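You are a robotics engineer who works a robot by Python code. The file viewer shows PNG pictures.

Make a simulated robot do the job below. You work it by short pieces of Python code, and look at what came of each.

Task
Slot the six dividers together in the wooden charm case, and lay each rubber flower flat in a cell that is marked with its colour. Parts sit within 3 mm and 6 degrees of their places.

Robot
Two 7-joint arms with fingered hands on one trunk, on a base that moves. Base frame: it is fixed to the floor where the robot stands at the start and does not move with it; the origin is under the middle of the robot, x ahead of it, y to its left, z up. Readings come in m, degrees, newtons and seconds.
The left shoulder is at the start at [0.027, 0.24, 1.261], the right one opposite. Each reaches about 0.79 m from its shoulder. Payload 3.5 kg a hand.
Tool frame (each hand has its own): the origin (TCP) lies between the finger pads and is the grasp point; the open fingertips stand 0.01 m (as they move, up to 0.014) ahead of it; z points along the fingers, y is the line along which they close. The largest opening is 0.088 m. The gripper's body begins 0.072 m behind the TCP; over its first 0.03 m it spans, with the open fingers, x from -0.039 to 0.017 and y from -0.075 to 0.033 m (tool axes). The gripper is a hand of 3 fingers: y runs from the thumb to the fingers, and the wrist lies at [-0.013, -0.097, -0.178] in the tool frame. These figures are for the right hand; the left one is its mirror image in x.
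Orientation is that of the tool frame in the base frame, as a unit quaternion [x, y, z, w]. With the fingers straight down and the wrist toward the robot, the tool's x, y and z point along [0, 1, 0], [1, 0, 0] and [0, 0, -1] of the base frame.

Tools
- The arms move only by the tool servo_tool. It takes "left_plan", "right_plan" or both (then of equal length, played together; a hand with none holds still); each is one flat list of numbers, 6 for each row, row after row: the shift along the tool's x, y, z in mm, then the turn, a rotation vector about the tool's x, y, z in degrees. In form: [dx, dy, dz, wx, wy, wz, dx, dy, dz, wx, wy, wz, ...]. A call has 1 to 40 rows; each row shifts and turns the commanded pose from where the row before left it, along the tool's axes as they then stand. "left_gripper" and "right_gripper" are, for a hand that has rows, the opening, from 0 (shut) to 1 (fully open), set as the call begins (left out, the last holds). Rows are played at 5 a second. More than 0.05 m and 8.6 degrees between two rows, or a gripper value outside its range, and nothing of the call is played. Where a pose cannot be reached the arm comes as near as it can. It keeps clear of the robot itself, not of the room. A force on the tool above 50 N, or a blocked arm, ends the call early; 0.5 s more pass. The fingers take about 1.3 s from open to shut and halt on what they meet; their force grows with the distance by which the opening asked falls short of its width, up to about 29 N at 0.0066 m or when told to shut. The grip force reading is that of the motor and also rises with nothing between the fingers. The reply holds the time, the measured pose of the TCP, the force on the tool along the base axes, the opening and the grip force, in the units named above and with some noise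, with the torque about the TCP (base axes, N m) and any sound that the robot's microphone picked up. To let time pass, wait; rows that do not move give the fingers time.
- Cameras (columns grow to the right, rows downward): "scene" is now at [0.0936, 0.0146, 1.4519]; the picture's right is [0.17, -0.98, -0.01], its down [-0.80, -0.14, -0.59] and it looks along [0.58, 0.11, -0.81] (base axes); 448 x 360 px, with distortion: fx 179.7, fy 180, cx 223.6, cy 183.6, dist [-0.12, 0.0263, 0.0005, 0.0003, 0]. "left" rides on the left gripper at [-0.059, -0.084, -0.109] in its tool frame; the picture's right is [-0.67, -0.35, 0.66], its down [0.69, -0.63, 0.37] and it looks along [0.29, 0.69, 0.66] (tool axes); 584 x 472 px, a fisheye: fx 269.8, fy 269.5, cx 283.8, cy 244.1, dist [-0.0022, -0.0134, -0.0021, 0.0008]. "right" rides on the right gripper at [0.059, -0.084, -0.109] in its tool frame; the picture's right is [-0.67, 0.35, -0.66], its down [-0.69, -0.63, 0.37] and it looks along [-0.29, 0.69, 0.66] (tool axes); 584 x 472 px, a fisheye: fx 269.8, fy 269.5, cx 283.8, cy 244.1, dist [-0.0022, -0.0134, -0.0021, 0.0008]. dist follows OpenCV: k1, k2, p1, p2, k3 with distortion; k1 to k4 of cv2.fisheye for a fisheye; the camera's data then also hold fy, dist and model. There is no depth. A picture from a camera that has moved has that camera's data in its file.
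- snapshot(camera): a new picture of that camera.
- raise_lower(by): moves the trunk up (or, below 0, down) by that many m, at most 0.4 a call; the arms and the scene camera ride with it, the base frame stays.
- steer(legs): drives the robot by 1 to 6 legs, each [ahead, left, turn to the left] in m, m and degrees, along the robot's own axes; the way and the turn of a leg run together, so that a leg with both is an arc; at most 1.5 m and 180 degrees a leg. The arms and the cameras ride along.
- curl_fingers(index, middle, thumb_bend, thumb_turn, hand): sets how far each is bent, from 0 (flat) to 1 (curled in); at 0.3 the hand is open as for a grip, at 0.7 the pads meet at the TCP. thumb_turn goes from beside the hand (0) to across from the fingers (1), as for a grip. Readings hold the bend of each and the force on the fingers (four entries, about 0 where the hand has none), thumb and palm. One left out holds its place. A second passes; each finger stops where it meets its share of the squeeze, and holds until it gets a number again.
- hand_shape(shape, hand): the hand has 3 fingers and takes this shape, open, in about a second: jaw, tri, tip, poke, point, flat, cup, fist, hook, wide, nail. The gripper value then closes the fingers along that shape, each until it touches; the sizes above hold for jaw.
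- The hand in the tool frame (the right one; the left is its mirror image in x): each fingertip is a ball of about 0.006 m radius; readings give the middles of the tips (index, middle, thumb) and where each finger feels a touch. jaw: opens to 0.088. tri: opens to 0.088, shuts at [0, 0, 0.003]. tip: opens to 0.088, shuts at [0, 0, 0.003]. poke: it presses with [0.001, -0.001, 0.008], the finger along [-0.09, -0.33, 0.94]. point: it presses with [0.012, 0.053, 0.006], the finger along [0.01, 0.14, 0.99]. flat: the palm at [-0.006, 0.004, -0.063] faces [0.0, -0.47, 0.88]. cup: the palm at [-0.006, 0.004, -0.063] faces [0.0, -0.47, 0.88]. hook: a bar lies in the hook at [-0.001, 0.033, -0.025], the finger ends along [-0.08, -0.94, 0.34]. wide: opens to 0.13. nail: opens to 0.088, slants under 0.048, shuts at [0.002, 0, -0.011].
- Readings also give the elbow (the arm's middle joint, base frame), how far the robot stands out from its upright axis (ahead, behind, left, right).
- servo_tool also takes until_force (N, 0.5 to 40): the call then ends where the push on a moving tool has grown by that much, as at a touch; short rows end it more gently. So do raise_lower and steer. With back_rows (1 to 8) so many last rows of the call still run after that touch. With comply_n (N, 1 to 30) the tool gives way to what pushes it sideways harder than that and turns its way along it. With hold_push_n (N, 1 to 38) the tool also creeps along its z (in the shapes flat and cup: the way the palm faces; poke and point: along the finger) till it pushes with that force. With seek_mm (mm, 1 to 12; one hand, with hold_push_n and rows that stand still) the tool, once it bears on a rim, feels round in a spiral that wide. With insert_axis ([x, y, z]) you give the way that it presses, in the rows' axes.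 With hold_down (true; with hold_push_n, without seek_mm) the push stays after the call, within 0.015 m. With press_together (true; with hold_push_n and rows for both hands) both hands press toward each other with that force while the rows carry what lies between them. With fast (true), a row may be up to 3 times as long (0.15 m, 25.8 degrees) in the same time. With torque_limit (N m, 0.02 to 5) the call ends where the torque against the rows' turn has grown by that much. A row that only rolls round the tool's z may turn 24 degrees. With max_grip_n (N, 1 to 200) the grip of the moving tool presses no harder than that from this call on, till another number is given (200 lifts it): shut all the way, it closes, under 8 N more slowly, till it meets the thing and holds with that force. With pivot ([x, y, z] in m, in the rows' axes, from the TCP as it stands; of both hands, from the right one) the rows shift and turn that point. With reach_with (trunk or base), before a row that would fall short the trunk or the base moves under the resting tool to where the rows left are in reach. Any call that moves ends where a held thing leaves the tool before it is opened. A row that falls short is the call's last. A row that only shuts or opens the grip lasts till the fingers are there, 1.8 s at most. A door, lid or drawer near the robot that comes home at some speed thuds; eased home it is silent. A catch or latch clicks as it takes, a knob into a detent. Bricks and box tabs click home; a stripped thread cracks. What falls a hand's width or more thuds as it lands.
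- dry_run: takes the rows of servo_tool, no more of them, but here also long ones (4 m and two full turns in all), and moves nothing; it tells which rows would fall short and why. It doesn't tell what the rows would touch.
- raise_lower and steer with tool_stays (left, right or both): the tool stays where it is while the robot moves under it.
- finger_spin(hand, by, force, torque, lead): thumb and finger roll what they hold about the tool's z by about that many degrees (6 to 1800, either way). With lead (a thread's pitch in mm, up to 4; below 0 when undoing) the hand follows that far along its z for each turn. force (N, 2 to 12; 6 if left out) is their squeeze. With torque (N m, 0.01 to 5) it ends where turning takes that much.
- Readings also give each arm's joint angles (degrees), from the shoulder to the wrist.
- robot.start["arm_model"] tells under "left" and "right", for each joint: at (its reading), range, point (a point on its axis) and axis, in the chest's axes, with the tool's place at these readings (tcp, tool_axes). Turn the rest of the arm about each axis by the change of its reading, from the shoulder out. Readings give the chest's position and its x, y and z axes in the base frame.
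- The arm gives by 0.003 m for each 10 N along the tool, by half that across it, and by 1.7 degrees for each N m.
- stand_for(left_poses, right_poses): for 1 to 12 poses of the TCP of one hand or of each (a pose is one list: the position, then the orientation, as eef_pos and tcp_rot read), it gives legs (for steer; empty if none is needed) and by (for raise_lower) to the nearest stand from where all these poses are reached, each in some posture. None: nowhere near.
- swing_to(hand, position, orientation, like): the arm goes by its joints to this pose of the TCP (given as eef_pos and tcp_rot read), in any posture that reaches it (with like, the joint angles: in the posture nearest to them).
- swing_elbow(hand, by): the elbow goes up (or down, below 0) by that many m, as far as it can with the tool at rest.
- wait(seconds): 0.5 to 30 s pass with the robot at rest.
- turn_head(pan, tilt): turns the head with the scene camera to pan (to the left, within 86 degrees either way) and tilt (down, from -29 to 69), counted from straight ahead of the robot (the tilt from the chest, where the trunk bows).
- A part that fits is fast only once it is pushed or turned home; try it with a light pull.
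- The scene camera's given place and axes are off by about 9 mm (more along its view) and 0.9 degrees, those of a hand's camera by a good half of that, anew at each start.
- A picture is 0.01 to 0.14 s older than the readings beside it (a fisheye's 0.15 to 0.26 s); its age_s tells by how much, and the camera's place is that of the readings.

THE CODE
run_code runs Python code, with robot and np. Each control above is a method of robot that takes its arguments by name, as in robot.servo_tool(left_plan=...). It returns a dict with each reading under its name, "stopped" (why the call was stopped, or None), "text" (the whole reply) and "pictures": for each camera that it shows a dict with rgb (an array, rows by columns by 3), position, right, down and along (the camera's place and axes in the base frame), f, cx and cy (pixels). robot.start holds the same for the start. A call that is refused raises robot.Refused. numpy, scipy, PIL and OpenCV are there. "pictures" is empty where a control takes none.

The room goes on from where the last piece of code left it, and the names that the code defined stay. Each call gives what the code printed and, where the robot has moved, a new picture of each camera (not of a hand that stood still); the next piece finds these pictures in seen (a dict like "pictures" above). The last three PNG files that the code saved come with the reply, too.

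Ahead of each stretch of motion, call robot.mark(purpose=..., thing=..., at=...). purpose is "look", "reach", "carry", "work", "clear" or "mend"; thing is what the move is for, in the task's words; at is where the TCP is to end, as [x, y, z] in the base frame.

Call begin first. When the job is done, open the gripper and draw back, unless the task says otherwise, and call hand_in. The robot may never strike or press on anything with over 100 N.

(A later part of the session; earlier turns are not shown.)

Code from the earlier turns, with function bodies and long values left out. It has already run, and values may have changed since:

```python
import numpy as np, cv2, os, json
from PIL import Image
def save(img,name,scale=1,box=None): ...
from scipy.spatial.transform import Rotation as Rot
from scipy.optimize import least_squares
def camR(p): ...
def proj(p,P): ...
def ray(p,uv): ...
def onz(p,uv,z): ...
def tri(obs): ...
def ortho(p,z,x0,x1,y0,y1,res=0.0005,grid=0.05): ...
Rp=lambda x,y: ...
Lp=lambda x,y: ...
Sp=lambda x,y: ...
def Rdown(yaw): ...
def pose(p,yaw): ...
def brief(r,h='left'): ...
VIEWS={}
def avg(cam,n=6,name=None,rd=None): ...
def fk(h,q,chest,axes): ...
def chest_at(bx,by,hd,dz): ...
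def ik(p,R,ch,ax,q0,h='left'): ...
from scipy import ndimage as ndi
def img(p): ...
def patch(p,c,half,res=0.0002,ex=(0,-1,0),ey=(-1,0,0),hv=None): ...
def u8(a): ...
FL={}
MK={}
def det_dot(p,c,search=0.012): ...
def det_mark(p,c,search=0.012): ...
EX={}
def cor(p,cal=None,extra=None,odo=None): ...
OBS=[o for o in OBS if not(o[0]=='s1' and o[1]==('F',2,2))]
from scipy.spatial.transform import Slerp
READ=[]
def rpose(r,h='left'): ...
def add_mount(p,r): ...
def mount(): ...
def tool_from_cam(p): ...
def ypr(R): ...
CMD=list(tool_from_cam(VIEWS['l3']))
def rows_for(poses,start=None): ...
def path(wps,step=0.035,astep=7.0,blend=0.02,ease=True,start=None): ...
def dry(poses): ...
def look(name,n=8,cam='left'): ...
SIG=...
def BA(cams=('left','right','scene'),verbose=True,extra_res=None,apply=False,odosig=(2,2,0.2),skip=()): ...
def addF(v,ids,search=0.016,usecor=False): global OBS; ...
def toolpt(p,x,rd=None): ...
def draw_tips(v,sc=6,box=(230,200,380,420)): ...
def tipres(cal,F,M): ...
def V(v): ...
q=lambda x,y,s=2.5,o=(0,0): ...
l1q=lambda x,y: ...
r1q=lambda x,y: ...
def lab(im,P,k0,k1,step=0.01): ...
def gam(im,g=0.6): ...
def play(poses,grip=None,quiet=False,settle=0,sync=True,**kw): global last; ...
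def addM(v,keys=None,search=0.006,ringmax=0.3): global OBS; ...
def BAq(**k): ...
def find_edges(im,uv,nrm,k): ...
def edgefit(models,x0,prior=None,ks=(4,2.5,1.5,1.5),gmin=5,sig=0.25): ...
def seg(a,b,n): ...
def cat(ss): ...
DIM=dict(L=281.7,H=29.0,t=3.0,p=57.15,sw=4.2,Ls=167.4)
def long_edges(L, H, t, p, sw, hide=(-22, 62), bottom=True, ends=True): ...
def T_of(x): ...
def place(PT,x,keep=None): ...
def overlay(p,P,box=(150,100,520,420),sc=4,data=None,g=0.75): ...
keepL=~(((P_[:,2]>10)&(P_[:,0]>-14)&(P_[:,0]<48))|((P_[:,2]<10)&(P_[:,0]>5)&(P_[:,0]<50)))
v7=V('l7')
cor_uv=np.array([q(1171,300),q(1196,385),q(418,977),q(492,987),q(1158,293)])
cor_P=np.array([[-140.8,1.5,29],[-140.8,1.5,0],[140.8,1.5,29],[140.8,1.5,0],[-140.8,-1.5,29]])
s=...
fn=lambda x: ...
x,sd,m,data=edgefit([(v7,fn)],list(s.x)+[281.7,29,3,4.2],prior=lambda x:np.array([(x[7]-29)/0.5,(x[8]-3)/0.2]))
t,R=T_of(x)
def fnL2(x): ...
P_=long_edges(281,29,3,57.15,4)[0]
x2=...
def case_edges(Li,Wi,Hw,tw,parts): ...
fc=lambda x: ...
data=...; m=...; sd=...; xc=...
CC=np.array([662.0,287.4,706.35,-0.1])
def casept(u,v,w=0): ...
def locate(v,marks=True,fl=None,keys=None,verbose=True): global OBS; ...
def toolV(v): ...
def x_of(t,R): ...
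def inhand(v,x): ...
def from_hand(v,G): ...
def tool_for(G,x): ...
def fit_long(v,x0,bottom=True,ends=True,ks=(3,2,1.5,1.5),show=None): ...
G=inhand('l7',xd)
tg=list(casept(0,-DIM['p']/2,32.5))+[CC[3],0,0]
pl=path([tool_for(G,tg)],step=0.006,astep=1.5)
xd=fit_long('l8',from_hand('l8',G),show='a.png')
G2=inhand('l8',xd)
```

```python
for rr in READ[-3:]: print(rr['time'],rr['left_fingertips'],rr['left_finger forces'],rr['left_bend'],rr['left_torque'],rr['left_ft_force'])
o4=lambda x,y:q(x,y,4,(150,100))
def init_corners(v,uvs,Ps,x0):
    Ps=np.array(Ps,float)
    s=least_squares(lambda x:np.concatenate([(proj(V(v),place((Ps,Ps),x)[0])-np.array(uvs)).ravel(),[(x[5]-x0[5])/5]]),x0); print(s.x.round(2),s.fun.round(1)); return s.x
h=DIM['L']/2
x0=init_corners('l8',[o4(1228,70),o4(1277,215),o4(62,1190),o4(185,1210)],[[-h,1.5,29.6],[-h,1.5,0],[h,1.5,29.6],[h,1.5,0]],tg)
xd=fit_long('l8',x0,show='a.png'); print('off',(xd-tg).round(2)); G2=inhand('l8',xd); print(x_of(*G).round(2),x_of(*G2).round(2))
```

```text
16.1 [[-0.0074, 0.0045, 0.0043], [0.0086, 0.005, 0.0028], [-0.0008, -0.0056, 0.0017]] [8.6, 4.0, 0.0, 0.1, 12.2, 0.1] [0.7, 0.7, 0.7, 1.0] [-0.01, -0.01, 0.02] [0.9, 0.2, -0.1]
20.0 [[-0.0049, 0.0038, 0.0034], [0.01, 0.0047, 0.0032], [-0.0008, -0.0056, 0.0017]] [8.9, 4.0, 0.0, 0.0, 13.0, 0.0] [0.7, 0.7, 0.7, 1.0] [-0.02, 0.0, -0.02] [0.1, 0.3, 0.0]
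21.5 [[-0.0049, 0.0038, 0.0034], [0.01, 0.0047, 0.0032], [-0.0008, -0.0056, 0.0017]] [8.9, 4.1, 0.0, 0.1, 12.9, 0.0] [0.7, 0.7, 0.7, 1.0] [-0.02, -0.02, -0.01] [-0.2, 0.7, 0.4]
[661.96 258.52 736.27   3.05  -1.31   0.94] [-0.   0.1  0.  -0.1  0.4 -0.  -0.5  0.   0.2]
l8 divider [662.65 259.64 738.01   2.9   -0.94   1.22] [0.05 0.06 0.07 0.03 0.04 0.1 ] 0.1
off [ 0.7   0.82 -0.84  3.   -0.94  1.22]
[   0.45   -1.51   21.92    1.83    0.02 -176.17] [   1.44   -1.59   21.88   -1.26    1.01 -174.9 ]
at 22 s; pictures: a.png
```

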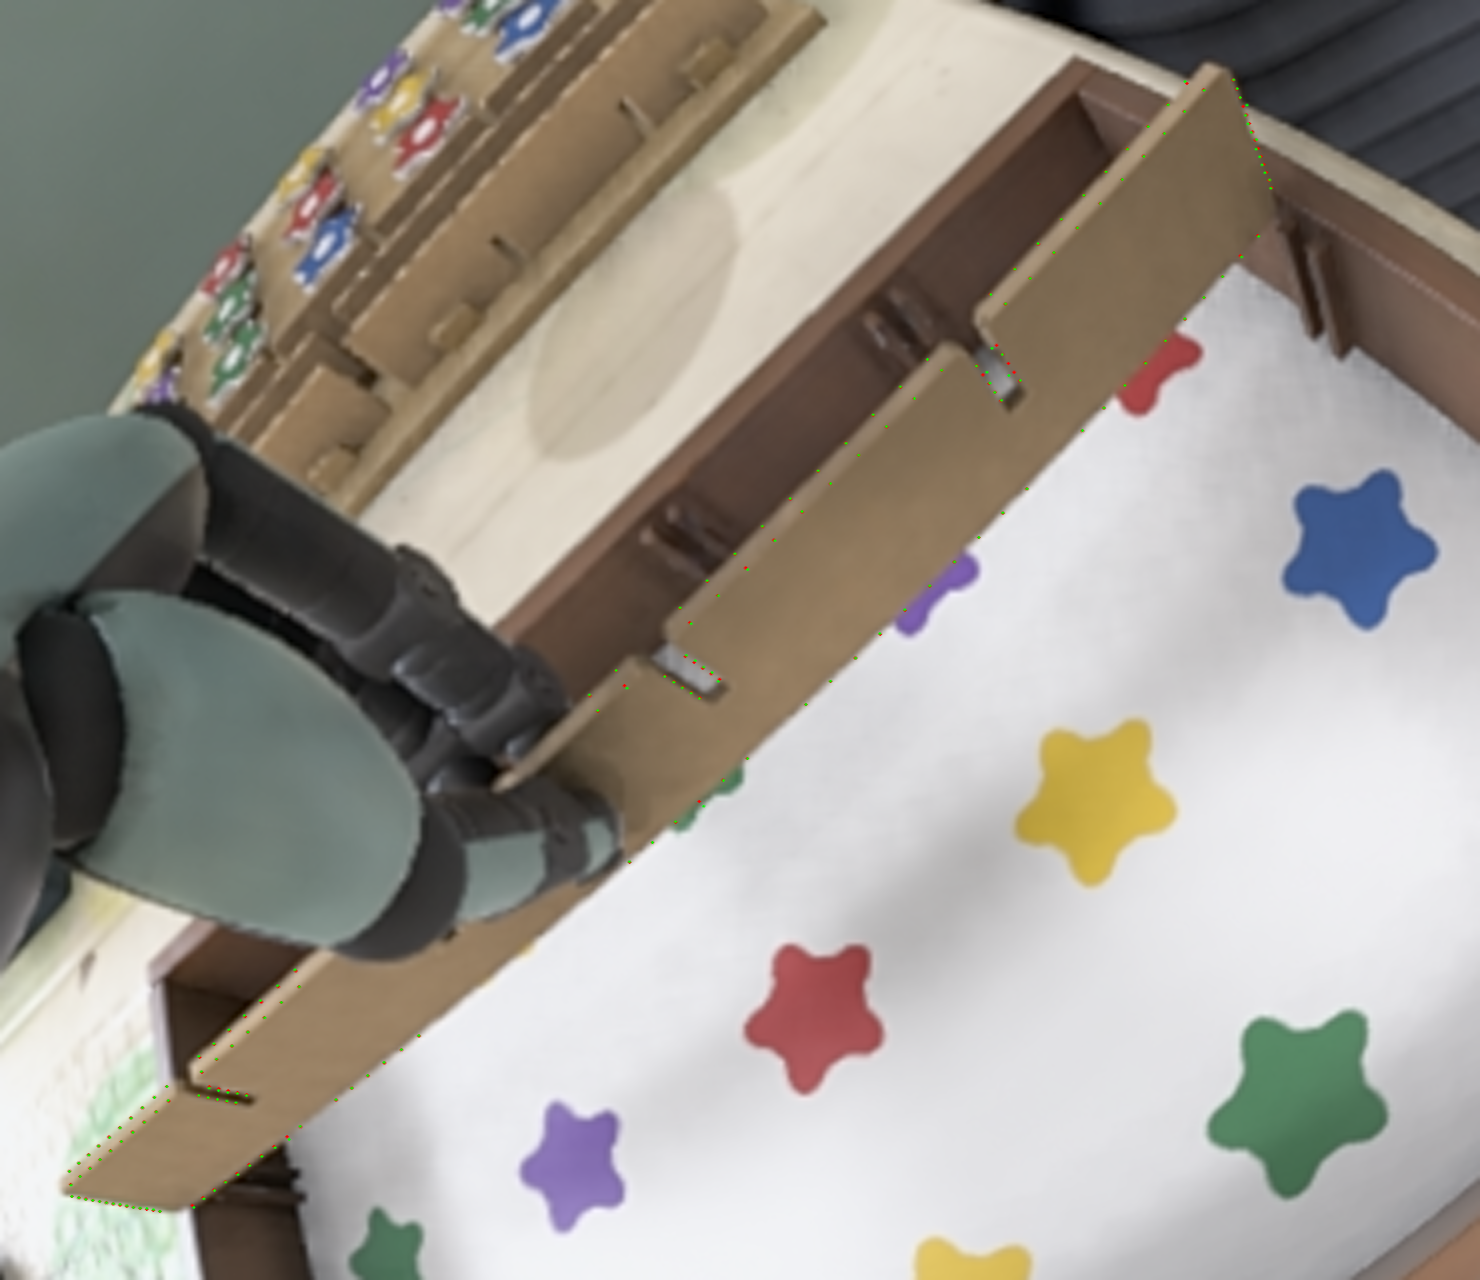

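```python
r=robot.wait(seconds=0.5); last=r; READ.append(r)
print(r['time'],r['left_fingertips'],r['left_finger forces'],r['left_ft_force'],r['left_torque'])
look('l9',12); locate('l9'); xd=fit_long('l9',from_hand('l9',G2),ks=(6,4,2,1.5,1.5),show='a.png'); print('off',(xd-tg).round(2)); G3=inhand('l9',xd); print(x_of(*G3).round(2))
b=(235,225,325,345)
Image.fromarray(np.concatenate([gam(cv2.resize(img(VIEWS[v])[b[1]:b[3],b[0]:b[2]],None,fx=4.2,fy=4.2,interpolation=cv2.INTER_CUBIC),0.55) for v in ('l6','l7','l8','l9')],1)).save('b.png')
```

```text
22.0 [[-0.0049, 0.0038, 0.0034], [0.01, 0.0047, 0.0032], [-0.0008, -0.0056, 0.0017]] [8.9, 4.2, 0.0, 0.0, 13.0, 0.0] [-0.2, 0.8, 0.0] [0.05, -0.02, 0.03]
l9 n 7 extra [ 0.25 -0.28  0.92 -0.06 -0.08 -0.07] rms 0.04
l9 divider [662.65 259.69 738.04   2.89  -0.95   1.21] [0.05 0.06 0.07 0.03 0.04 0.1 ] 0.1
off [ 0.7   0.86 -0.81  2.99 -0.95  1.21]
[   1.41   -1.59   21.86   -1.27    1.01 -174.92]
at 22 s; pictures: scene, a.png, b.png
```

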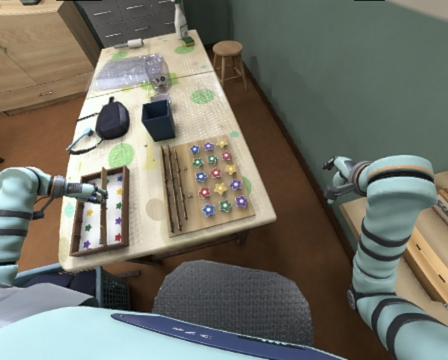

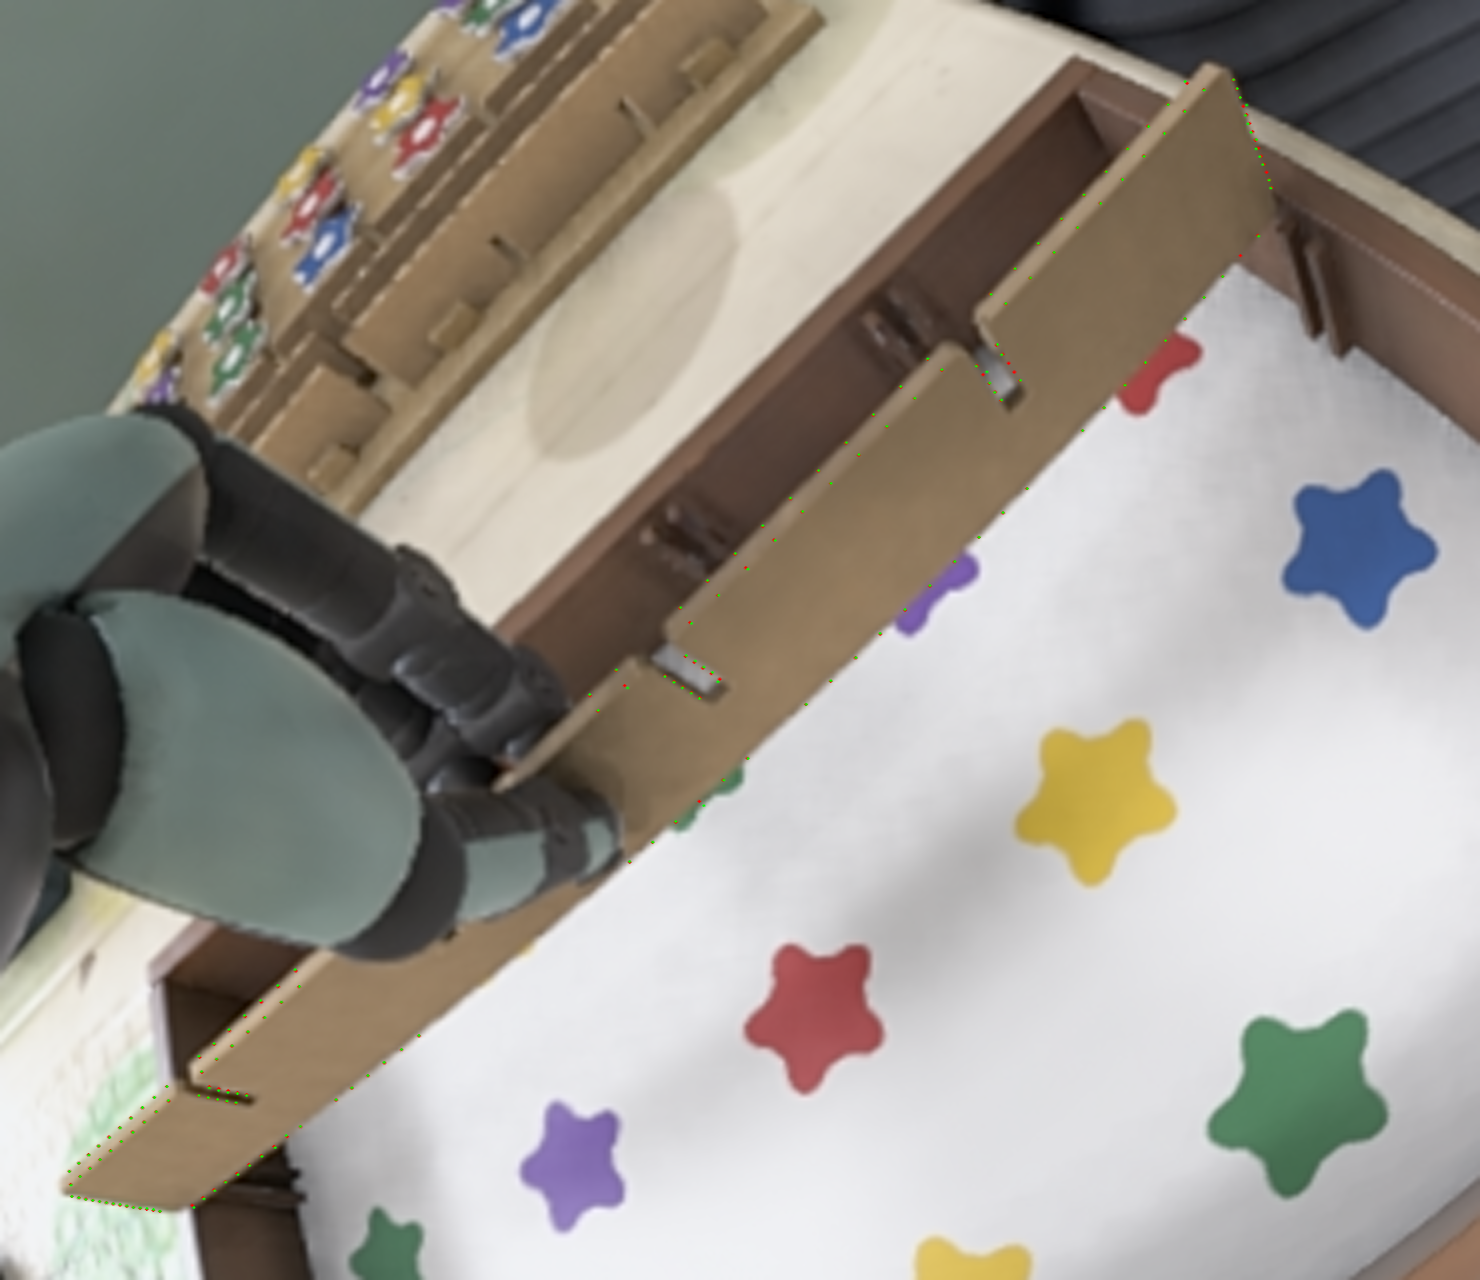

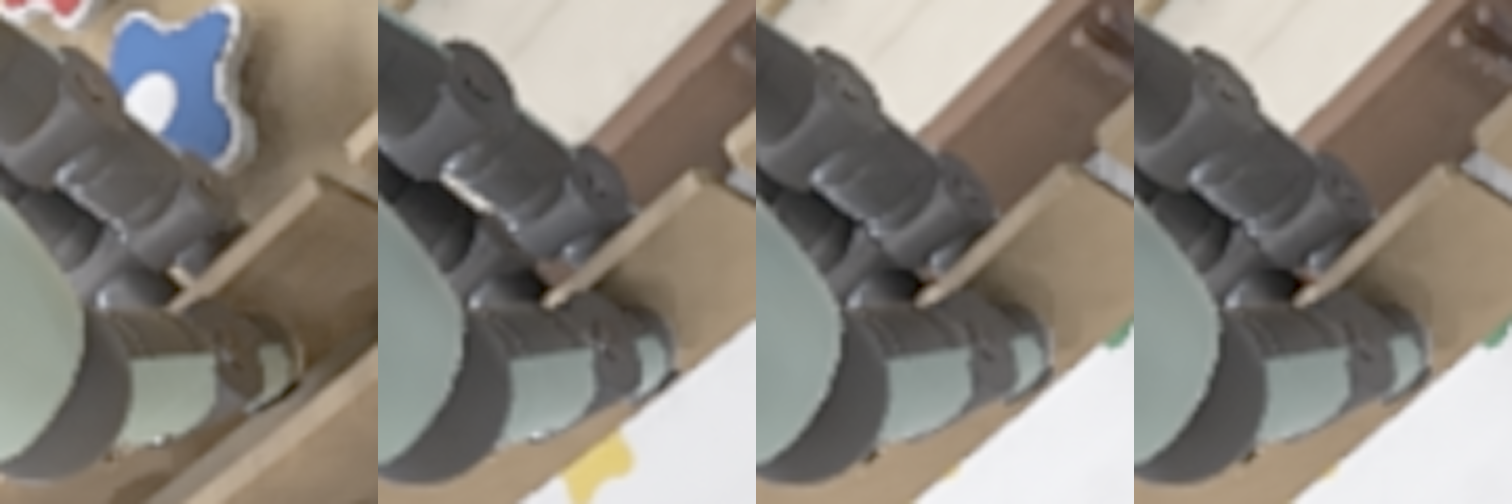

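```python
G=G3; CMD[:]=toolV('l9')
tg=list(casept(0,-DIM['p']/2,32.0))+[CC[3],0,0]
pl=path([tool_for(G,tg)],step=0.003,astep=1.1,ease=False)
r=play(pl,settle=3); print(r['left_fingertips'],r['left_finger forces'])
look('l10',12); locate('l10'); xd=fit_long('l10',from_hand('l10',G),ks=(6,4,2,1.5,1.5),show='a.png'); print('off',(xd-tg).round(2)); G4=inhand('l10',xd); print(x_of(*G4).round(2))
```

```text
t 23.5 act [660.4 259.1 761. ] [-90.87  -5.2   -0.8 ] err [-0.5 -0.1  0.8] rd-act [-1.9 -0.3 -0.5] F [-0.3, 0.4, -0.9] w 0.0 g 14.4 stop None
[[-0.0031, 0.0046, 0.0031], [0.0082, 0.0049, 0.0037], [0.0017, -0.0063, 0.0022]] [9.0, 5.0, 0.1, 0.0, 13.2, 0.1]
l10 n 8 extra [ 0.35 -0.5  -0.63 -0.02  0.09 -0.18] rms 0.06
l10 divider [662.37 258.73 739.79  -3.06   1.95   2.28] [0.04 0.08 0.08 0.03 0.04 0.2 ] 0.21
off [ 0.42 -0.1   1.44 -2.96  1.95  2.28]
[   2.35   -2.2    20.41    1.83   -1.24 -172.47]
at 24 s; pictures: scene, a.png
```

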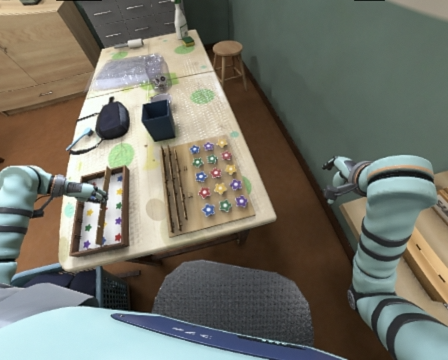

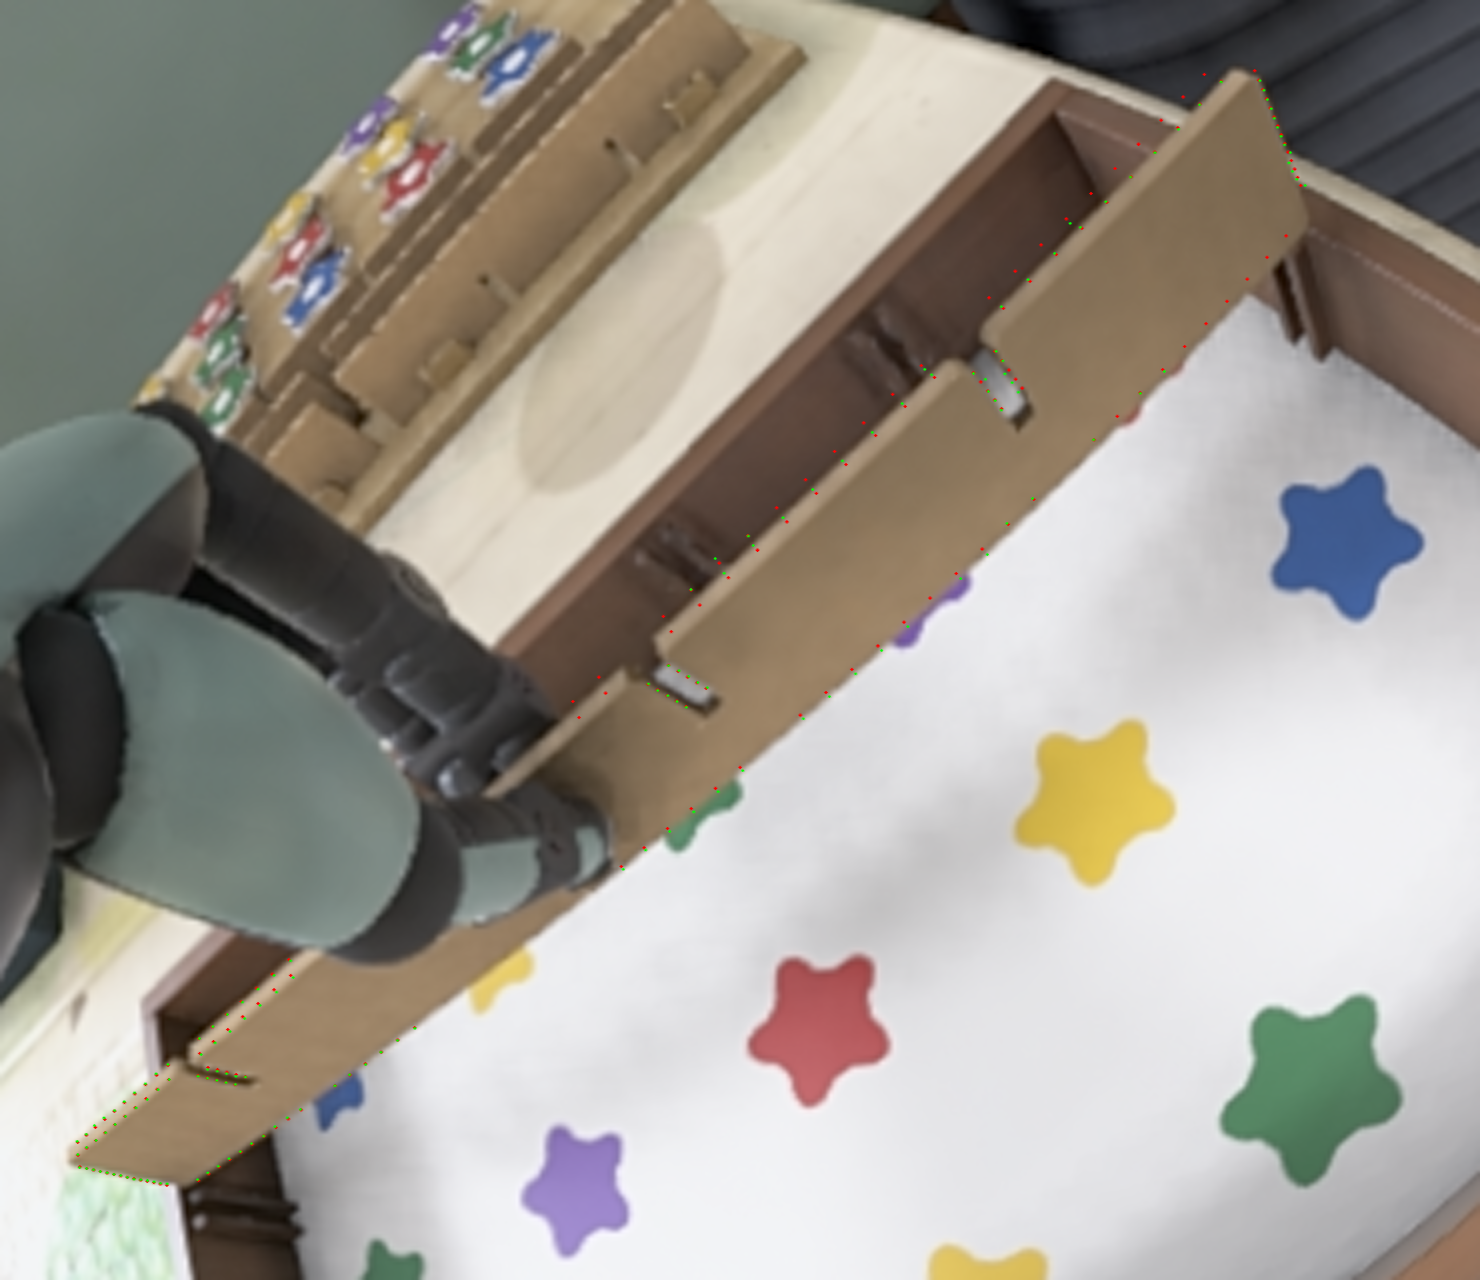

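```python
h=DIM['L']/2
x0=init_corners('l10',[o4(1258,76),o4(1309,222),o4(70,1162),o4(190,1186)],[[-h,1.5,29.6],[-h,1.5,0],[h,1.5,29.6],[h,1.5,0]],tg)
xd=fit_long('l10',x0); G4=inhand('l10',xd); print(x_of(*G4).round(2))
def robust_long(v,x0,show=None,**kw):
    """try several starts in yaw / pitch and keep the best edge match"""
    E=long_edges(DIM['L'],DIM['H'],DIM['t'],DIM['p'],DIM['sw'],**kw); P_=E[0]
    keep=~(((P_[:,2]>10)&(P_[:,0]>-14)&(P_[:,0]<48))|((P_[:,2]<10)&(P_[:,0]>5)&(P_[:,0]<50)))
    return robust_fit(v,lambda x:place(E,x,keep),x0,show)
def robust_fit(v,fn,x0,show=None,box=(150,100,520,420),starts=((0,0),(-3,0),(3,0),(0,2),(0,-2),(-3,2),(3,-2),(-1.5,0),(1.5,0))):
    best=None; p=V(v)
    for dy,dp in starts:
        xs=np.array(x0,float)+[0,0,0,dy,dp,0]
        x,sd,m,data=edgefit([(p,fn)],xs,prior=lambda x:np.array([(x[5]-x0[5])/3]),ks=(6,4,2,1.5))
        tgp,n,ok,w=data[0]; e=np.abs(((proj(p,fn(x)[0])-tgp)*n).sum(1)); sc=((e<0.35)&ok).mean()
        if best is None or sc>best[0]: best=(sc,x,sd,m,data)
        if sc>0.72: break
    sc,x,sd,m,data=best
    print(v,'fit',x.round(2),'inl %.2f med %.2f'%(sc,m))
    if show: Image.fromarray(overlay(p,fn(x)[0],box=box,data=data[0])).save(show)
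    return x
G=G4; CMD[:]=toolV('l10')
tg=list(casept(0,-DIM['p']/2,34.0))+[CC[3],0,0]
pl=path([tool_for(G,list(tg[:5])+[xd[5]])],step=0.003,astep=1.3,ease=False)
r=play(pl,grip=0,max_grip_n=200,settle=4); print(r['left_fingertips'],r['left_finger forces'],r['left_bend'])
look('l11',12); locate('l11'); xd=robust_long('l11',from_hand('l11',G),show='a.png'); print('off',(xd-tg).round(2)); G5=inhand('l11',xd); print(x_of(*G5).round(2))
```

```text
[659.19 256.75 735.83  -1.92  -0.05   1.08] [ 0.1 -0.2 -0.2  0.2  0.2 -0.  -0.2  0.   0.2]
l10 divider [659.79 257.56 737.15  -2.05   0.1    2.26] [0.06 0.07 0.07 0.03 0.04 0.14] 0.2
[  -0.16   -1.24   23.18    1.      0.7  -172.5 ]
t 24.8 act [661.8 260.7 764. ] [-89.32  -5.15  -1.12] err [-0.6  1.   0.4] rd-act [-0.4 -0.   0.8] F [-0.3, -0.3, -0.5] w 0.0 g 29.0 stop None
[[-0.0064, 0.0044, 0.0026], [0.0063, 0.0046, 0.0042], [0.0002, -0.0046, 0.0026]] [17.7, 10.5, 0.1, 0.0, 28.1, 0.1] [0.7, 0.7, 0.7, 1.0]
l11 n 8 extra [-0.34 -0.24 -0.34 -0.08 -0.06 -0.05] rms 0.05
l11 fit [662.22 260.89 742.02  -2.91   1.57   4.72] inl 0.91 med 0.11
off [ 0.27  2.07  1.67 -2.81  1.57  4.72]
[   1.16   -2.57   21.64    3.38   -0.82 -169.99]
at 25 s; pictures: scene, left, a.png
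```

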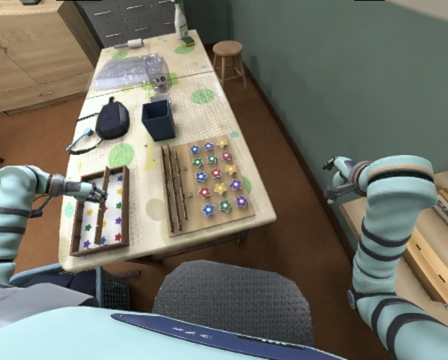

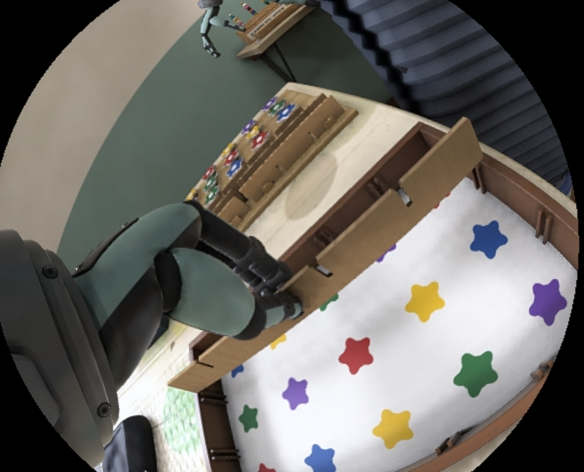

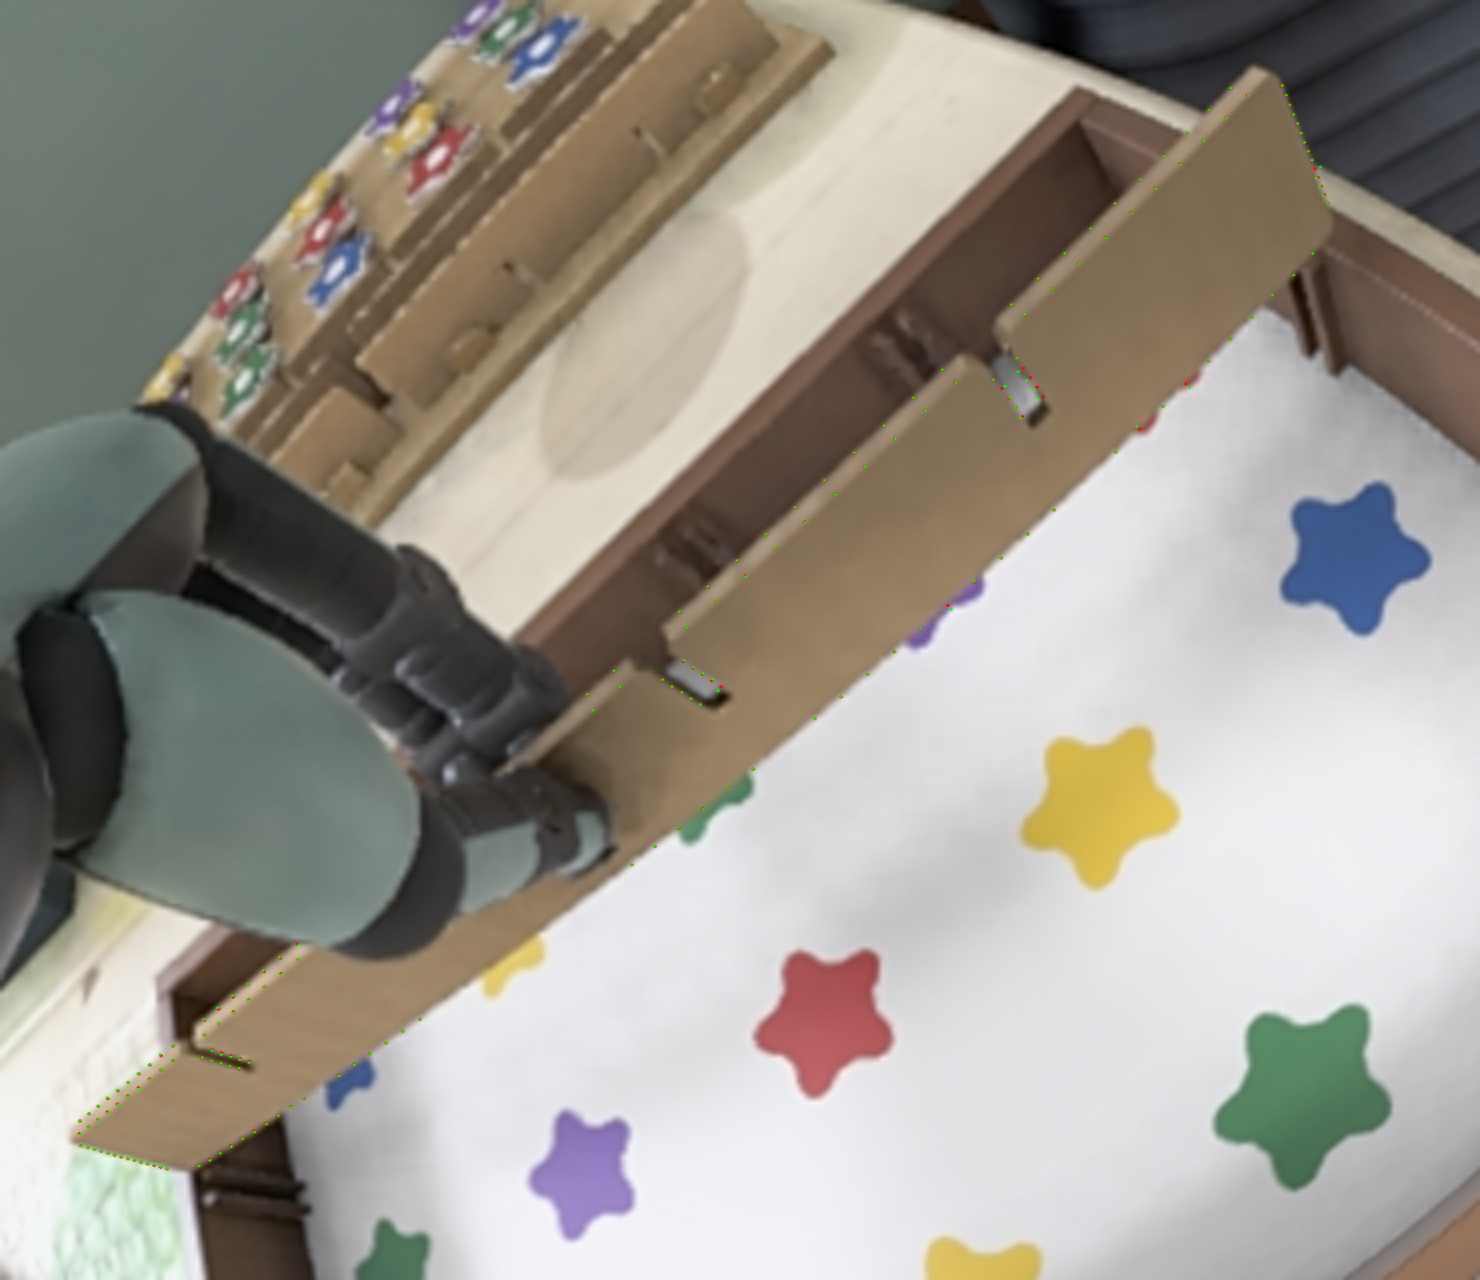

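```python
G=G5; CMD[:]=toolV('l11')
tg=list(casept(0,-DIM['p']/2,32.3))+[CC[3],0,0]
pl=path([tool_for(G,tg)],step=0.003,astep=1.8,ease=False)
r=play(pl,settle=2); print(r['left_fingertips'],r['left_finger forces'],r['left_bend'])
look('l12',12); locate('l12'); xd=robust_long('l12',from_hand('l12',G),show='a.png'); print('off',(xd-tg).round(2)); G6=inhand('l12',xd); print(x_of(*G6).round(2))
```

```text
t 26.1 act [661.8 260.  760.1] [-86.64  -9.6    0.09] err [ 1.2  0.  -0.3] rd-act [-0.4 -0.4 -0. ] F [-0.1, -0.2, 0.0] w 0.0 g 29.5 stop None
[[-0.0048, 0.004, 0.003], [0.0113, 0.0042, 0.004], [0.0002, -0.0046, 0.0026]] [18.5, 9.8, 0.0, 0.0, 28.4, 0.0] [0.7, 0.7, 0.7, 1.0]
l12 n 7 extra [-0.75 -0.34  0.58 -0.05 -0.18 -0.17] rms 0.05
l12 fit [663.28 258.71 739.3    2.82  -1.05   0.72] inl 0.89 med 0.09
off [ 1.33 -0.12  0.65  2.92 -1.05  0.72]
[   2.09   -2.82   21.54    0.51    0.71 -169.62]
at 26 s; pictures: scene, left, a.png
```

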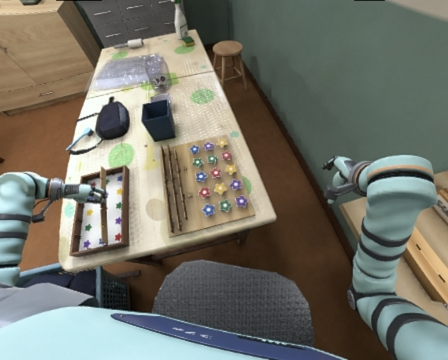

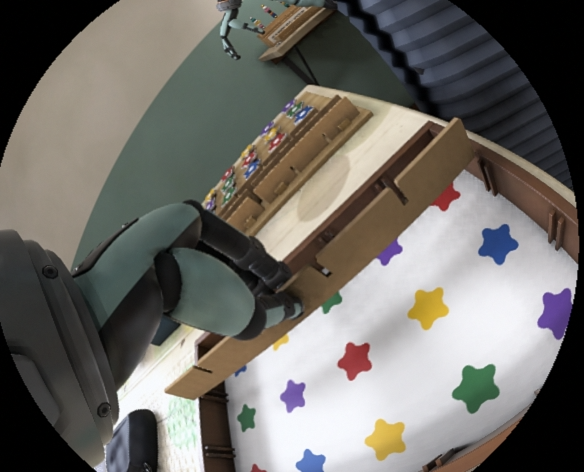

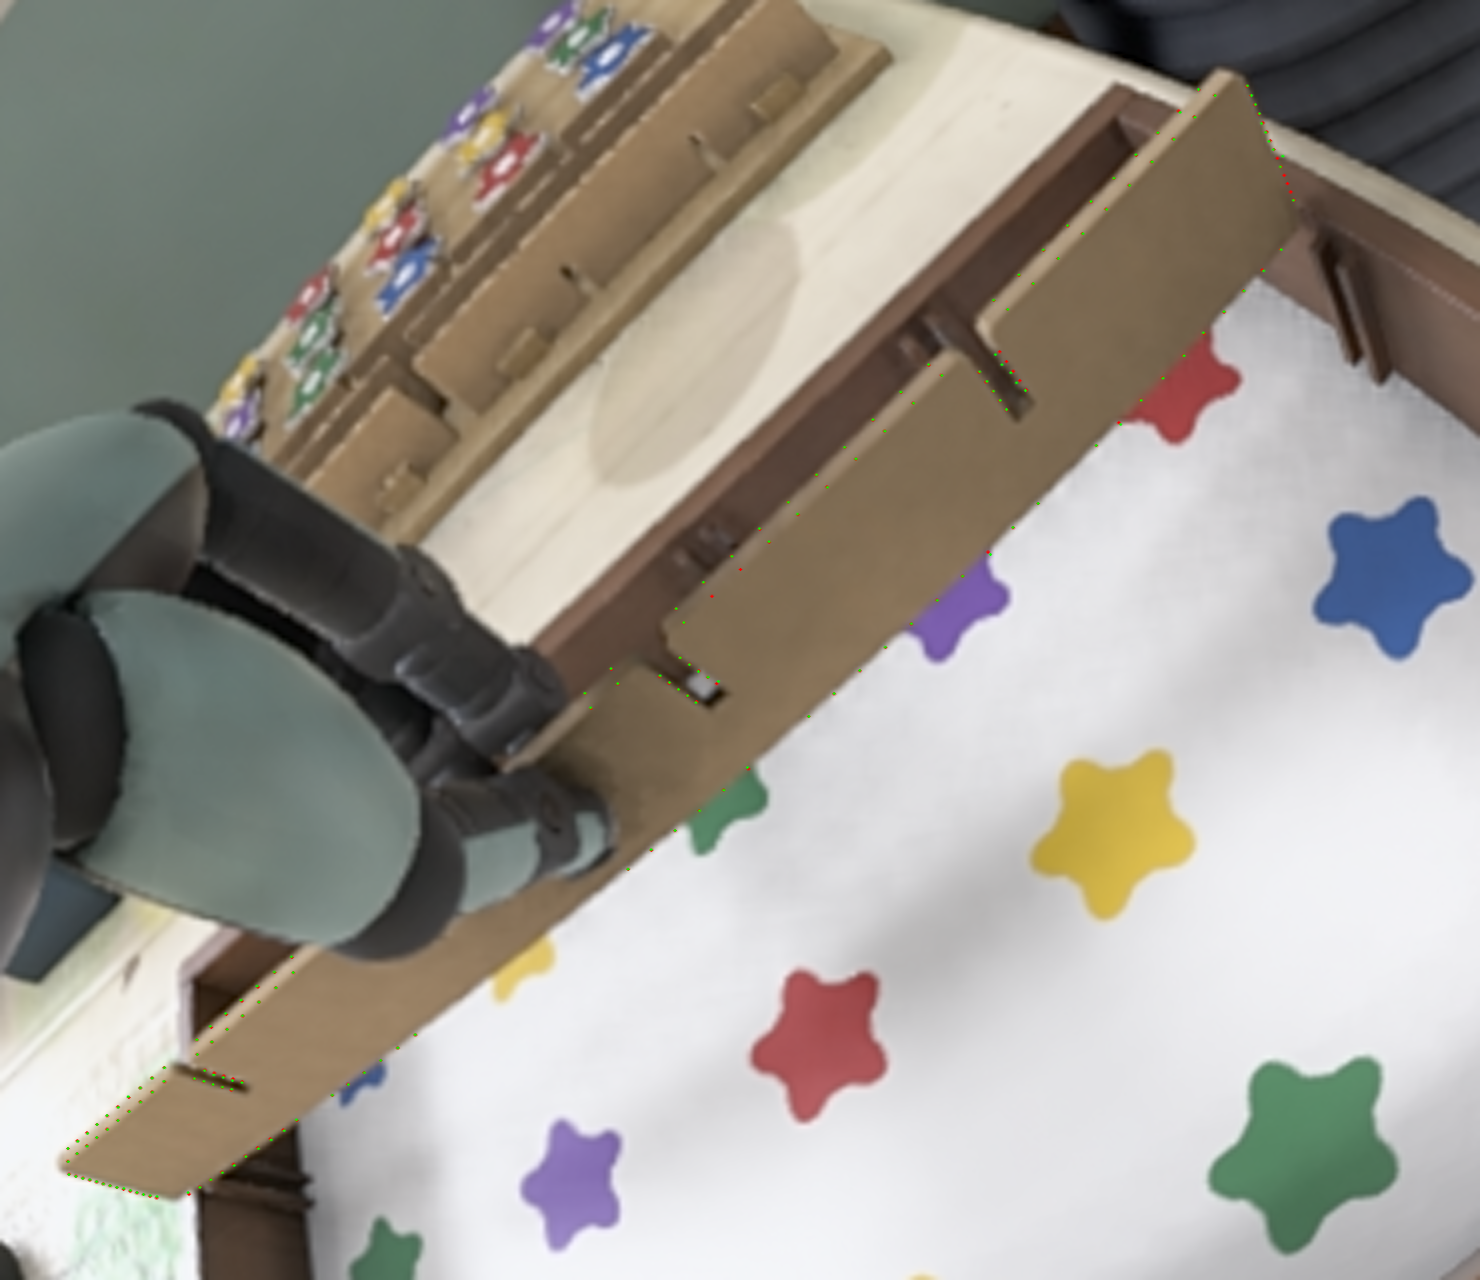

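```python
for i in range(8):
    r=robot.wait(seconds=0.5); last=r
    look('tmp',3); EX['tmp']=EX['l12']
    print(r['time'],(np.array(r['left_fingertips'])*1e3).round(1).tolist(),r['left_finger forces'],r['left_grip_force'])
    xd=robust_long('tmp',xd)
```

```text
26.6 [[-4.8, 4.0, 3.0], [11.3, 4.2, 4.0], [0.2, -4.6, 2.6]] [18.6, 9.7, 0.1, 0.1, 28.3, 0.0] 29.1
tmp fit [663.17 259.03 739.35   4.82  -1.2    1.07] inl 0.85 med 0.11
27.1 [[-4.8, 4.0, 3.0], [11.3, 4.2, 4.0], [0.2, -4.6, 2.6]] [18.6, 9.7, 0.0, 0.0, 28.4, 0.1] 29.6
tmp fit [663.16 259.04 739.35   4.82  -1.2    1.06] inl 0.86 med 0.11
27.6 [[-4.8, 4.0, 3.0], [11.3, 4.2, 4.0], [0.2, -4.6, 2.6]] [18.6, 9.7, 0.0, 0.0, 28.2, 0.0] 29.2
tmp fit [663.16 259.04 739.36   4.83  -1.2    1.07] inl 0.85 med 0.11
28.1 [[-4.8, 4.0, 3.0], [11.3, 4.2, 4.0], [0.2, -4.6, 2.6]] [18.6, 9.7, 0.1, 0.1, 28.3, 0.0] 29.3
tmp fit [663.17 259.04 739.36   4.82  -1.2    1.06] inl 0.86 med 0.11
28.7 [[-4.8, 4.0, 3.0], [9.2, 4.1, 3.2], [0.2, -4.6, 2.6]] [18.1, 9.9, 0.0, 0.0, 28.3, 0.0] 29.0
tmp fit [663.17 259.03 739.36   4.82  -1.2    1.06] inl 0.85 med 0.11
29.2 [[-4.8, 4.0, 3.0], [7.0, 3.6, 3.5], [-1.6, -5.1, 2.4]] [17.9, 10.4, 0.0, 0.0, 28.2, 0.0] 29.4
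tmp fit [662.29 258.95 739.28   3.32  -0.44   1.2 ] inl 0.85 med 0.10
29.7 [[-4.8, 4.0, 3.0], [7.0, 3.6, 3.5], [-1.6, -5.1, 2.4]] [17.9, 10.3, 0.1, 0.0, 28.2, 0.1] 29.4
tmp fit [662.25 258.95 739.28   3.33  -0.43   1.21] inl 0.85 med 0.09
30.2 [[-4.8, 4.0, 3.0], [7.0, 3.6, 3.5], [-1.6, -5.1, 2.4]] [17.8, 10.4, 0.0, 0.1, 28.2, 0.1] 29.5
tmp fit [662.25 258.97 739.29   3.33  -0.43   1.21] inl 0.85 med 0.10
at 30 s; pictures: scene
```

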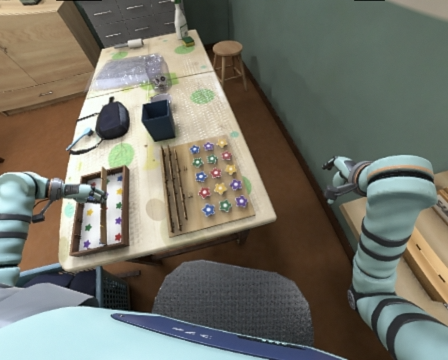

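```python
ims=[]
for v in ('l7','l8','l12'):
    row=[]
    for (u,vv,ex) in ((-141.25+3.7,-28.575,(0,1,0)),(-141.25+3.7,28.575,(0,1,0)),(141.25-3.7,28.575,(0,1,0)),(-85.7,-84.2+3.7,(1,0,0)),(-28.575,-84.2+3.7,(1,0,0))):
        im,P=patch(V(v),casept(u,vv,17)*1e-3,0.012,0.0001,ex=ex,ey=(0,0,-1),hv=0.021)
        row.append(lab(gam(im*1.5,0.7),P,int(np.argmax(ex)),2,0.005))
    ims.append(np.concatenate(row,1))
Image.fromarray(np.concatenate(ims,0)).save('a.png')
```

```text
at 30 s; pictures: a.png
```

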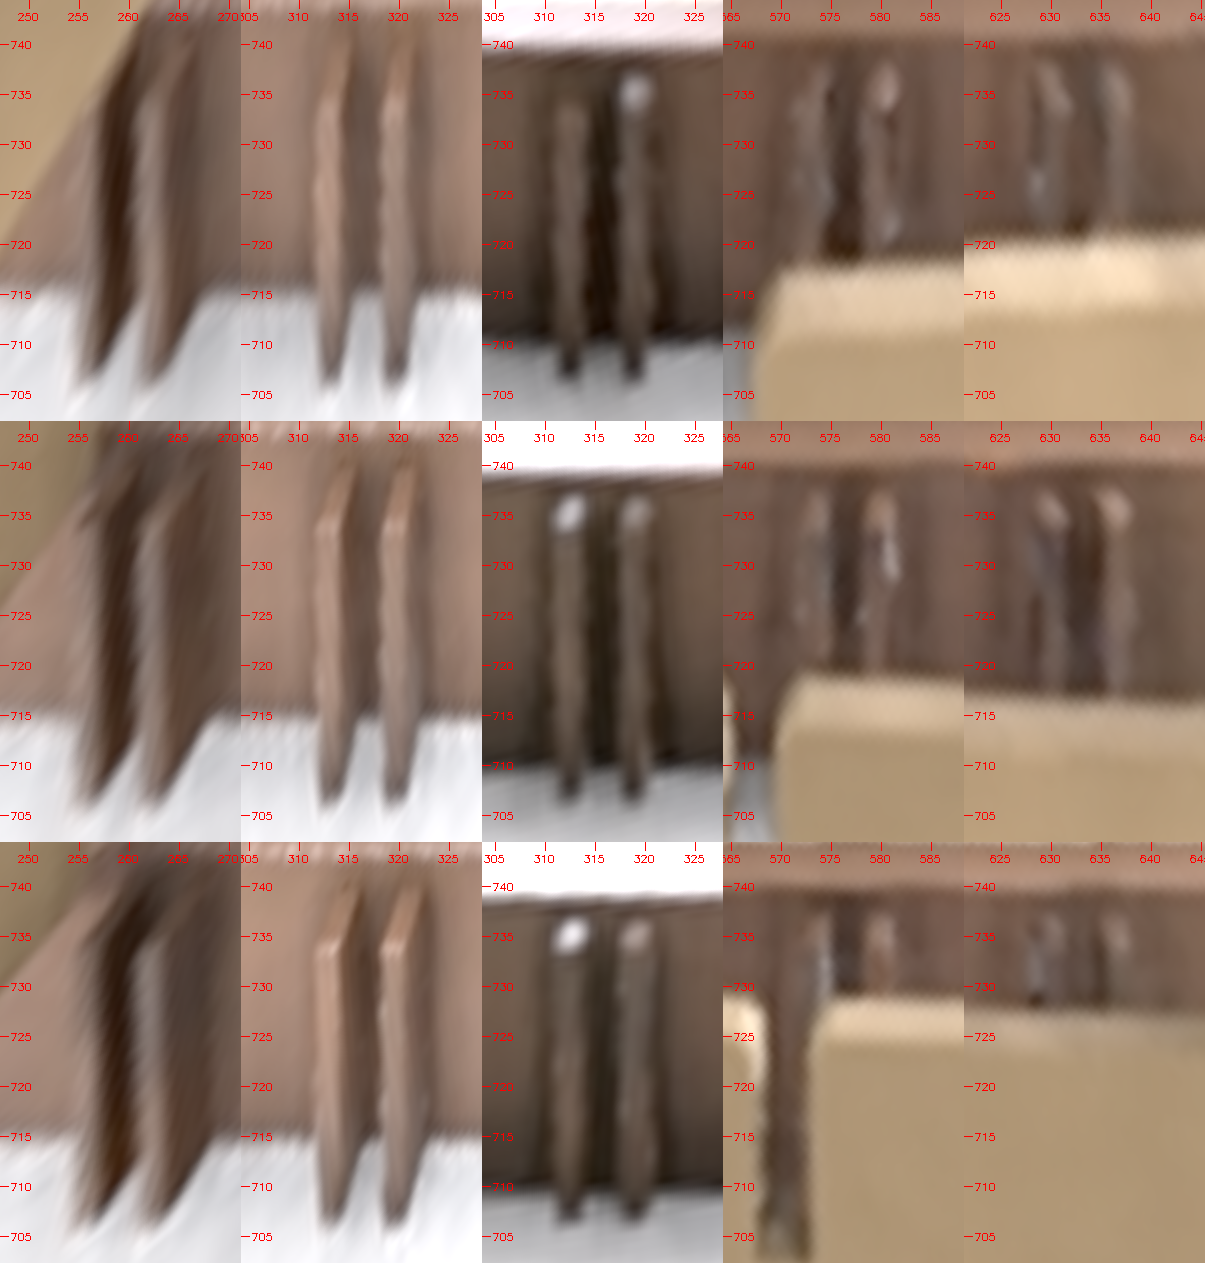

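```python
CC[:]=[662.0,287.4,706.35,-0.12]
def long_pose(vc,un,vn,wn,vf,wf,roll=0):
    """near bottom corner at (un,vc+vn,wn), far end at height wf and side vf"""
    L=DIM['L']; dv,dw=vf-vn,wf-wn; du=np.sqrt(L*L-dv*dv-dw*dw)
    c=casept(un+du/2,vc+(vn+vf)/2,(wn+wf)/2)
    return list(c)+[CC[3]+np.degrees(np.arctan2(dv,du)),-np.degrees(np.arcsin(dw/L)),roll]
def incase(P):
    c,s=np.cos(np.radians(CC[3])),np.sin(np.radians(CC[3])); d=np.atleast_2d(P)*1e3-CC[:3]
    return np.stack([c*d[:,0]+s*d[:,1],-s*d[:,0]+c*d[:,1],d[:,2]],1)
def ends_long(x,vc):
    e=incase(place((np.array([[-DIM['L']/2,0,0],[DIM['L']/2,0,0]]),)*2,x)[0])
    print('  near: gap %.2f side %.2f z %.2f | far: gap %.2f side %.2f z %.2f | roll %.1f'%(e[0,0]+141.25,e[0,1]-vc,e[0,2],141.25-e[1,0],e[1,1]-vc,e[1,2],x[5])); return e
def via(G,xs,ns):
    out=[]; st=tuple(CMD)
    for x,n in zip(xs,ns):
        p,R=tool_for(G,x); sl=Slerp([0,1],Rot.from_matrix([st[1],R]))
        for k in range(1,n+1): out.append((st[0]+(p-st[0])*k/n,sl(k/n).as_matrix()))
        st=(p,R)
    return out
vc=-DIM['p']/2
look('l13',12); locate('l13'); xd=robust_long('l13',xd); ends_long(xd,vc); G=inhand('l13',xd); CMD[:]=toolV('l13')
un=-141.25+1.5
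pl=via(G,[long_pose(vc,un,-2.7,30.5,-2.7,34),long_pose(vc,un,-2.7,25,-2.7,34),long_pose(vc,un,4.8,25,4.8,34),long_pose(vc,un,0,21.5,0,34)],[3,2,3,2])
r=play(pl,settle=2); print(r['left_fingertips'],r['left_finger forces'],r['left_torque'])
look('l14',12); locate('l14'); xd=robust_long('l14',from_hand('l14',G),show='a.png'); ends_long(xd,vc); print(x_of(*inhand('l14',xd)).round(2))
```

```text
l13 n 7 extra [-0.6  -0.4   0.53 -0.04 -0.16 -0.17] rms 0.05
l13 fit [662.37 258.92 739.18   3.32  -0.4    1.22] inl 0.85 med 0.10
  near: gap 1.28 side -8.35 z 31.84 | far: gap 0.43 side 8.55 z 33.82 | roll 1.2
t 32.8 act [659.9 259.2 755.3] [-90.68 -11.08   2.27] err [-0.7 -0.6 -0.4] rd-act [ 0.4  0.2 -0.1] F [0.1, 1.1, -0.7] w 0.0 g 29.1 stop None
[[-0.0048, 0.004, 0.003], [0.0077, 0.0045, 0.0033], [-0.0016, -0.0051, 0.0024]] [17.7, 10.3, 0.1, 0.0, 28.1, 0.0] [0.01, 0.03, -0.01]
l14 n 7 extra [ 1.03  0.21  0.28  0.01 -0.04 -0.02] rms 0.07
l14 fit [662.93 258.22 733.88  -0.2   -2.41  -0.23] inl 0.84 med 0.10
  near: gap 1.71 side -0.42 z 21.61 | far: gap -0.26 side -0.79 z 33.44 | roll -0.2
[   1.17   -3.01   21.64   -0.04    0.16 -169.14]
at 33 s; pictures: scene, left, a.png
```

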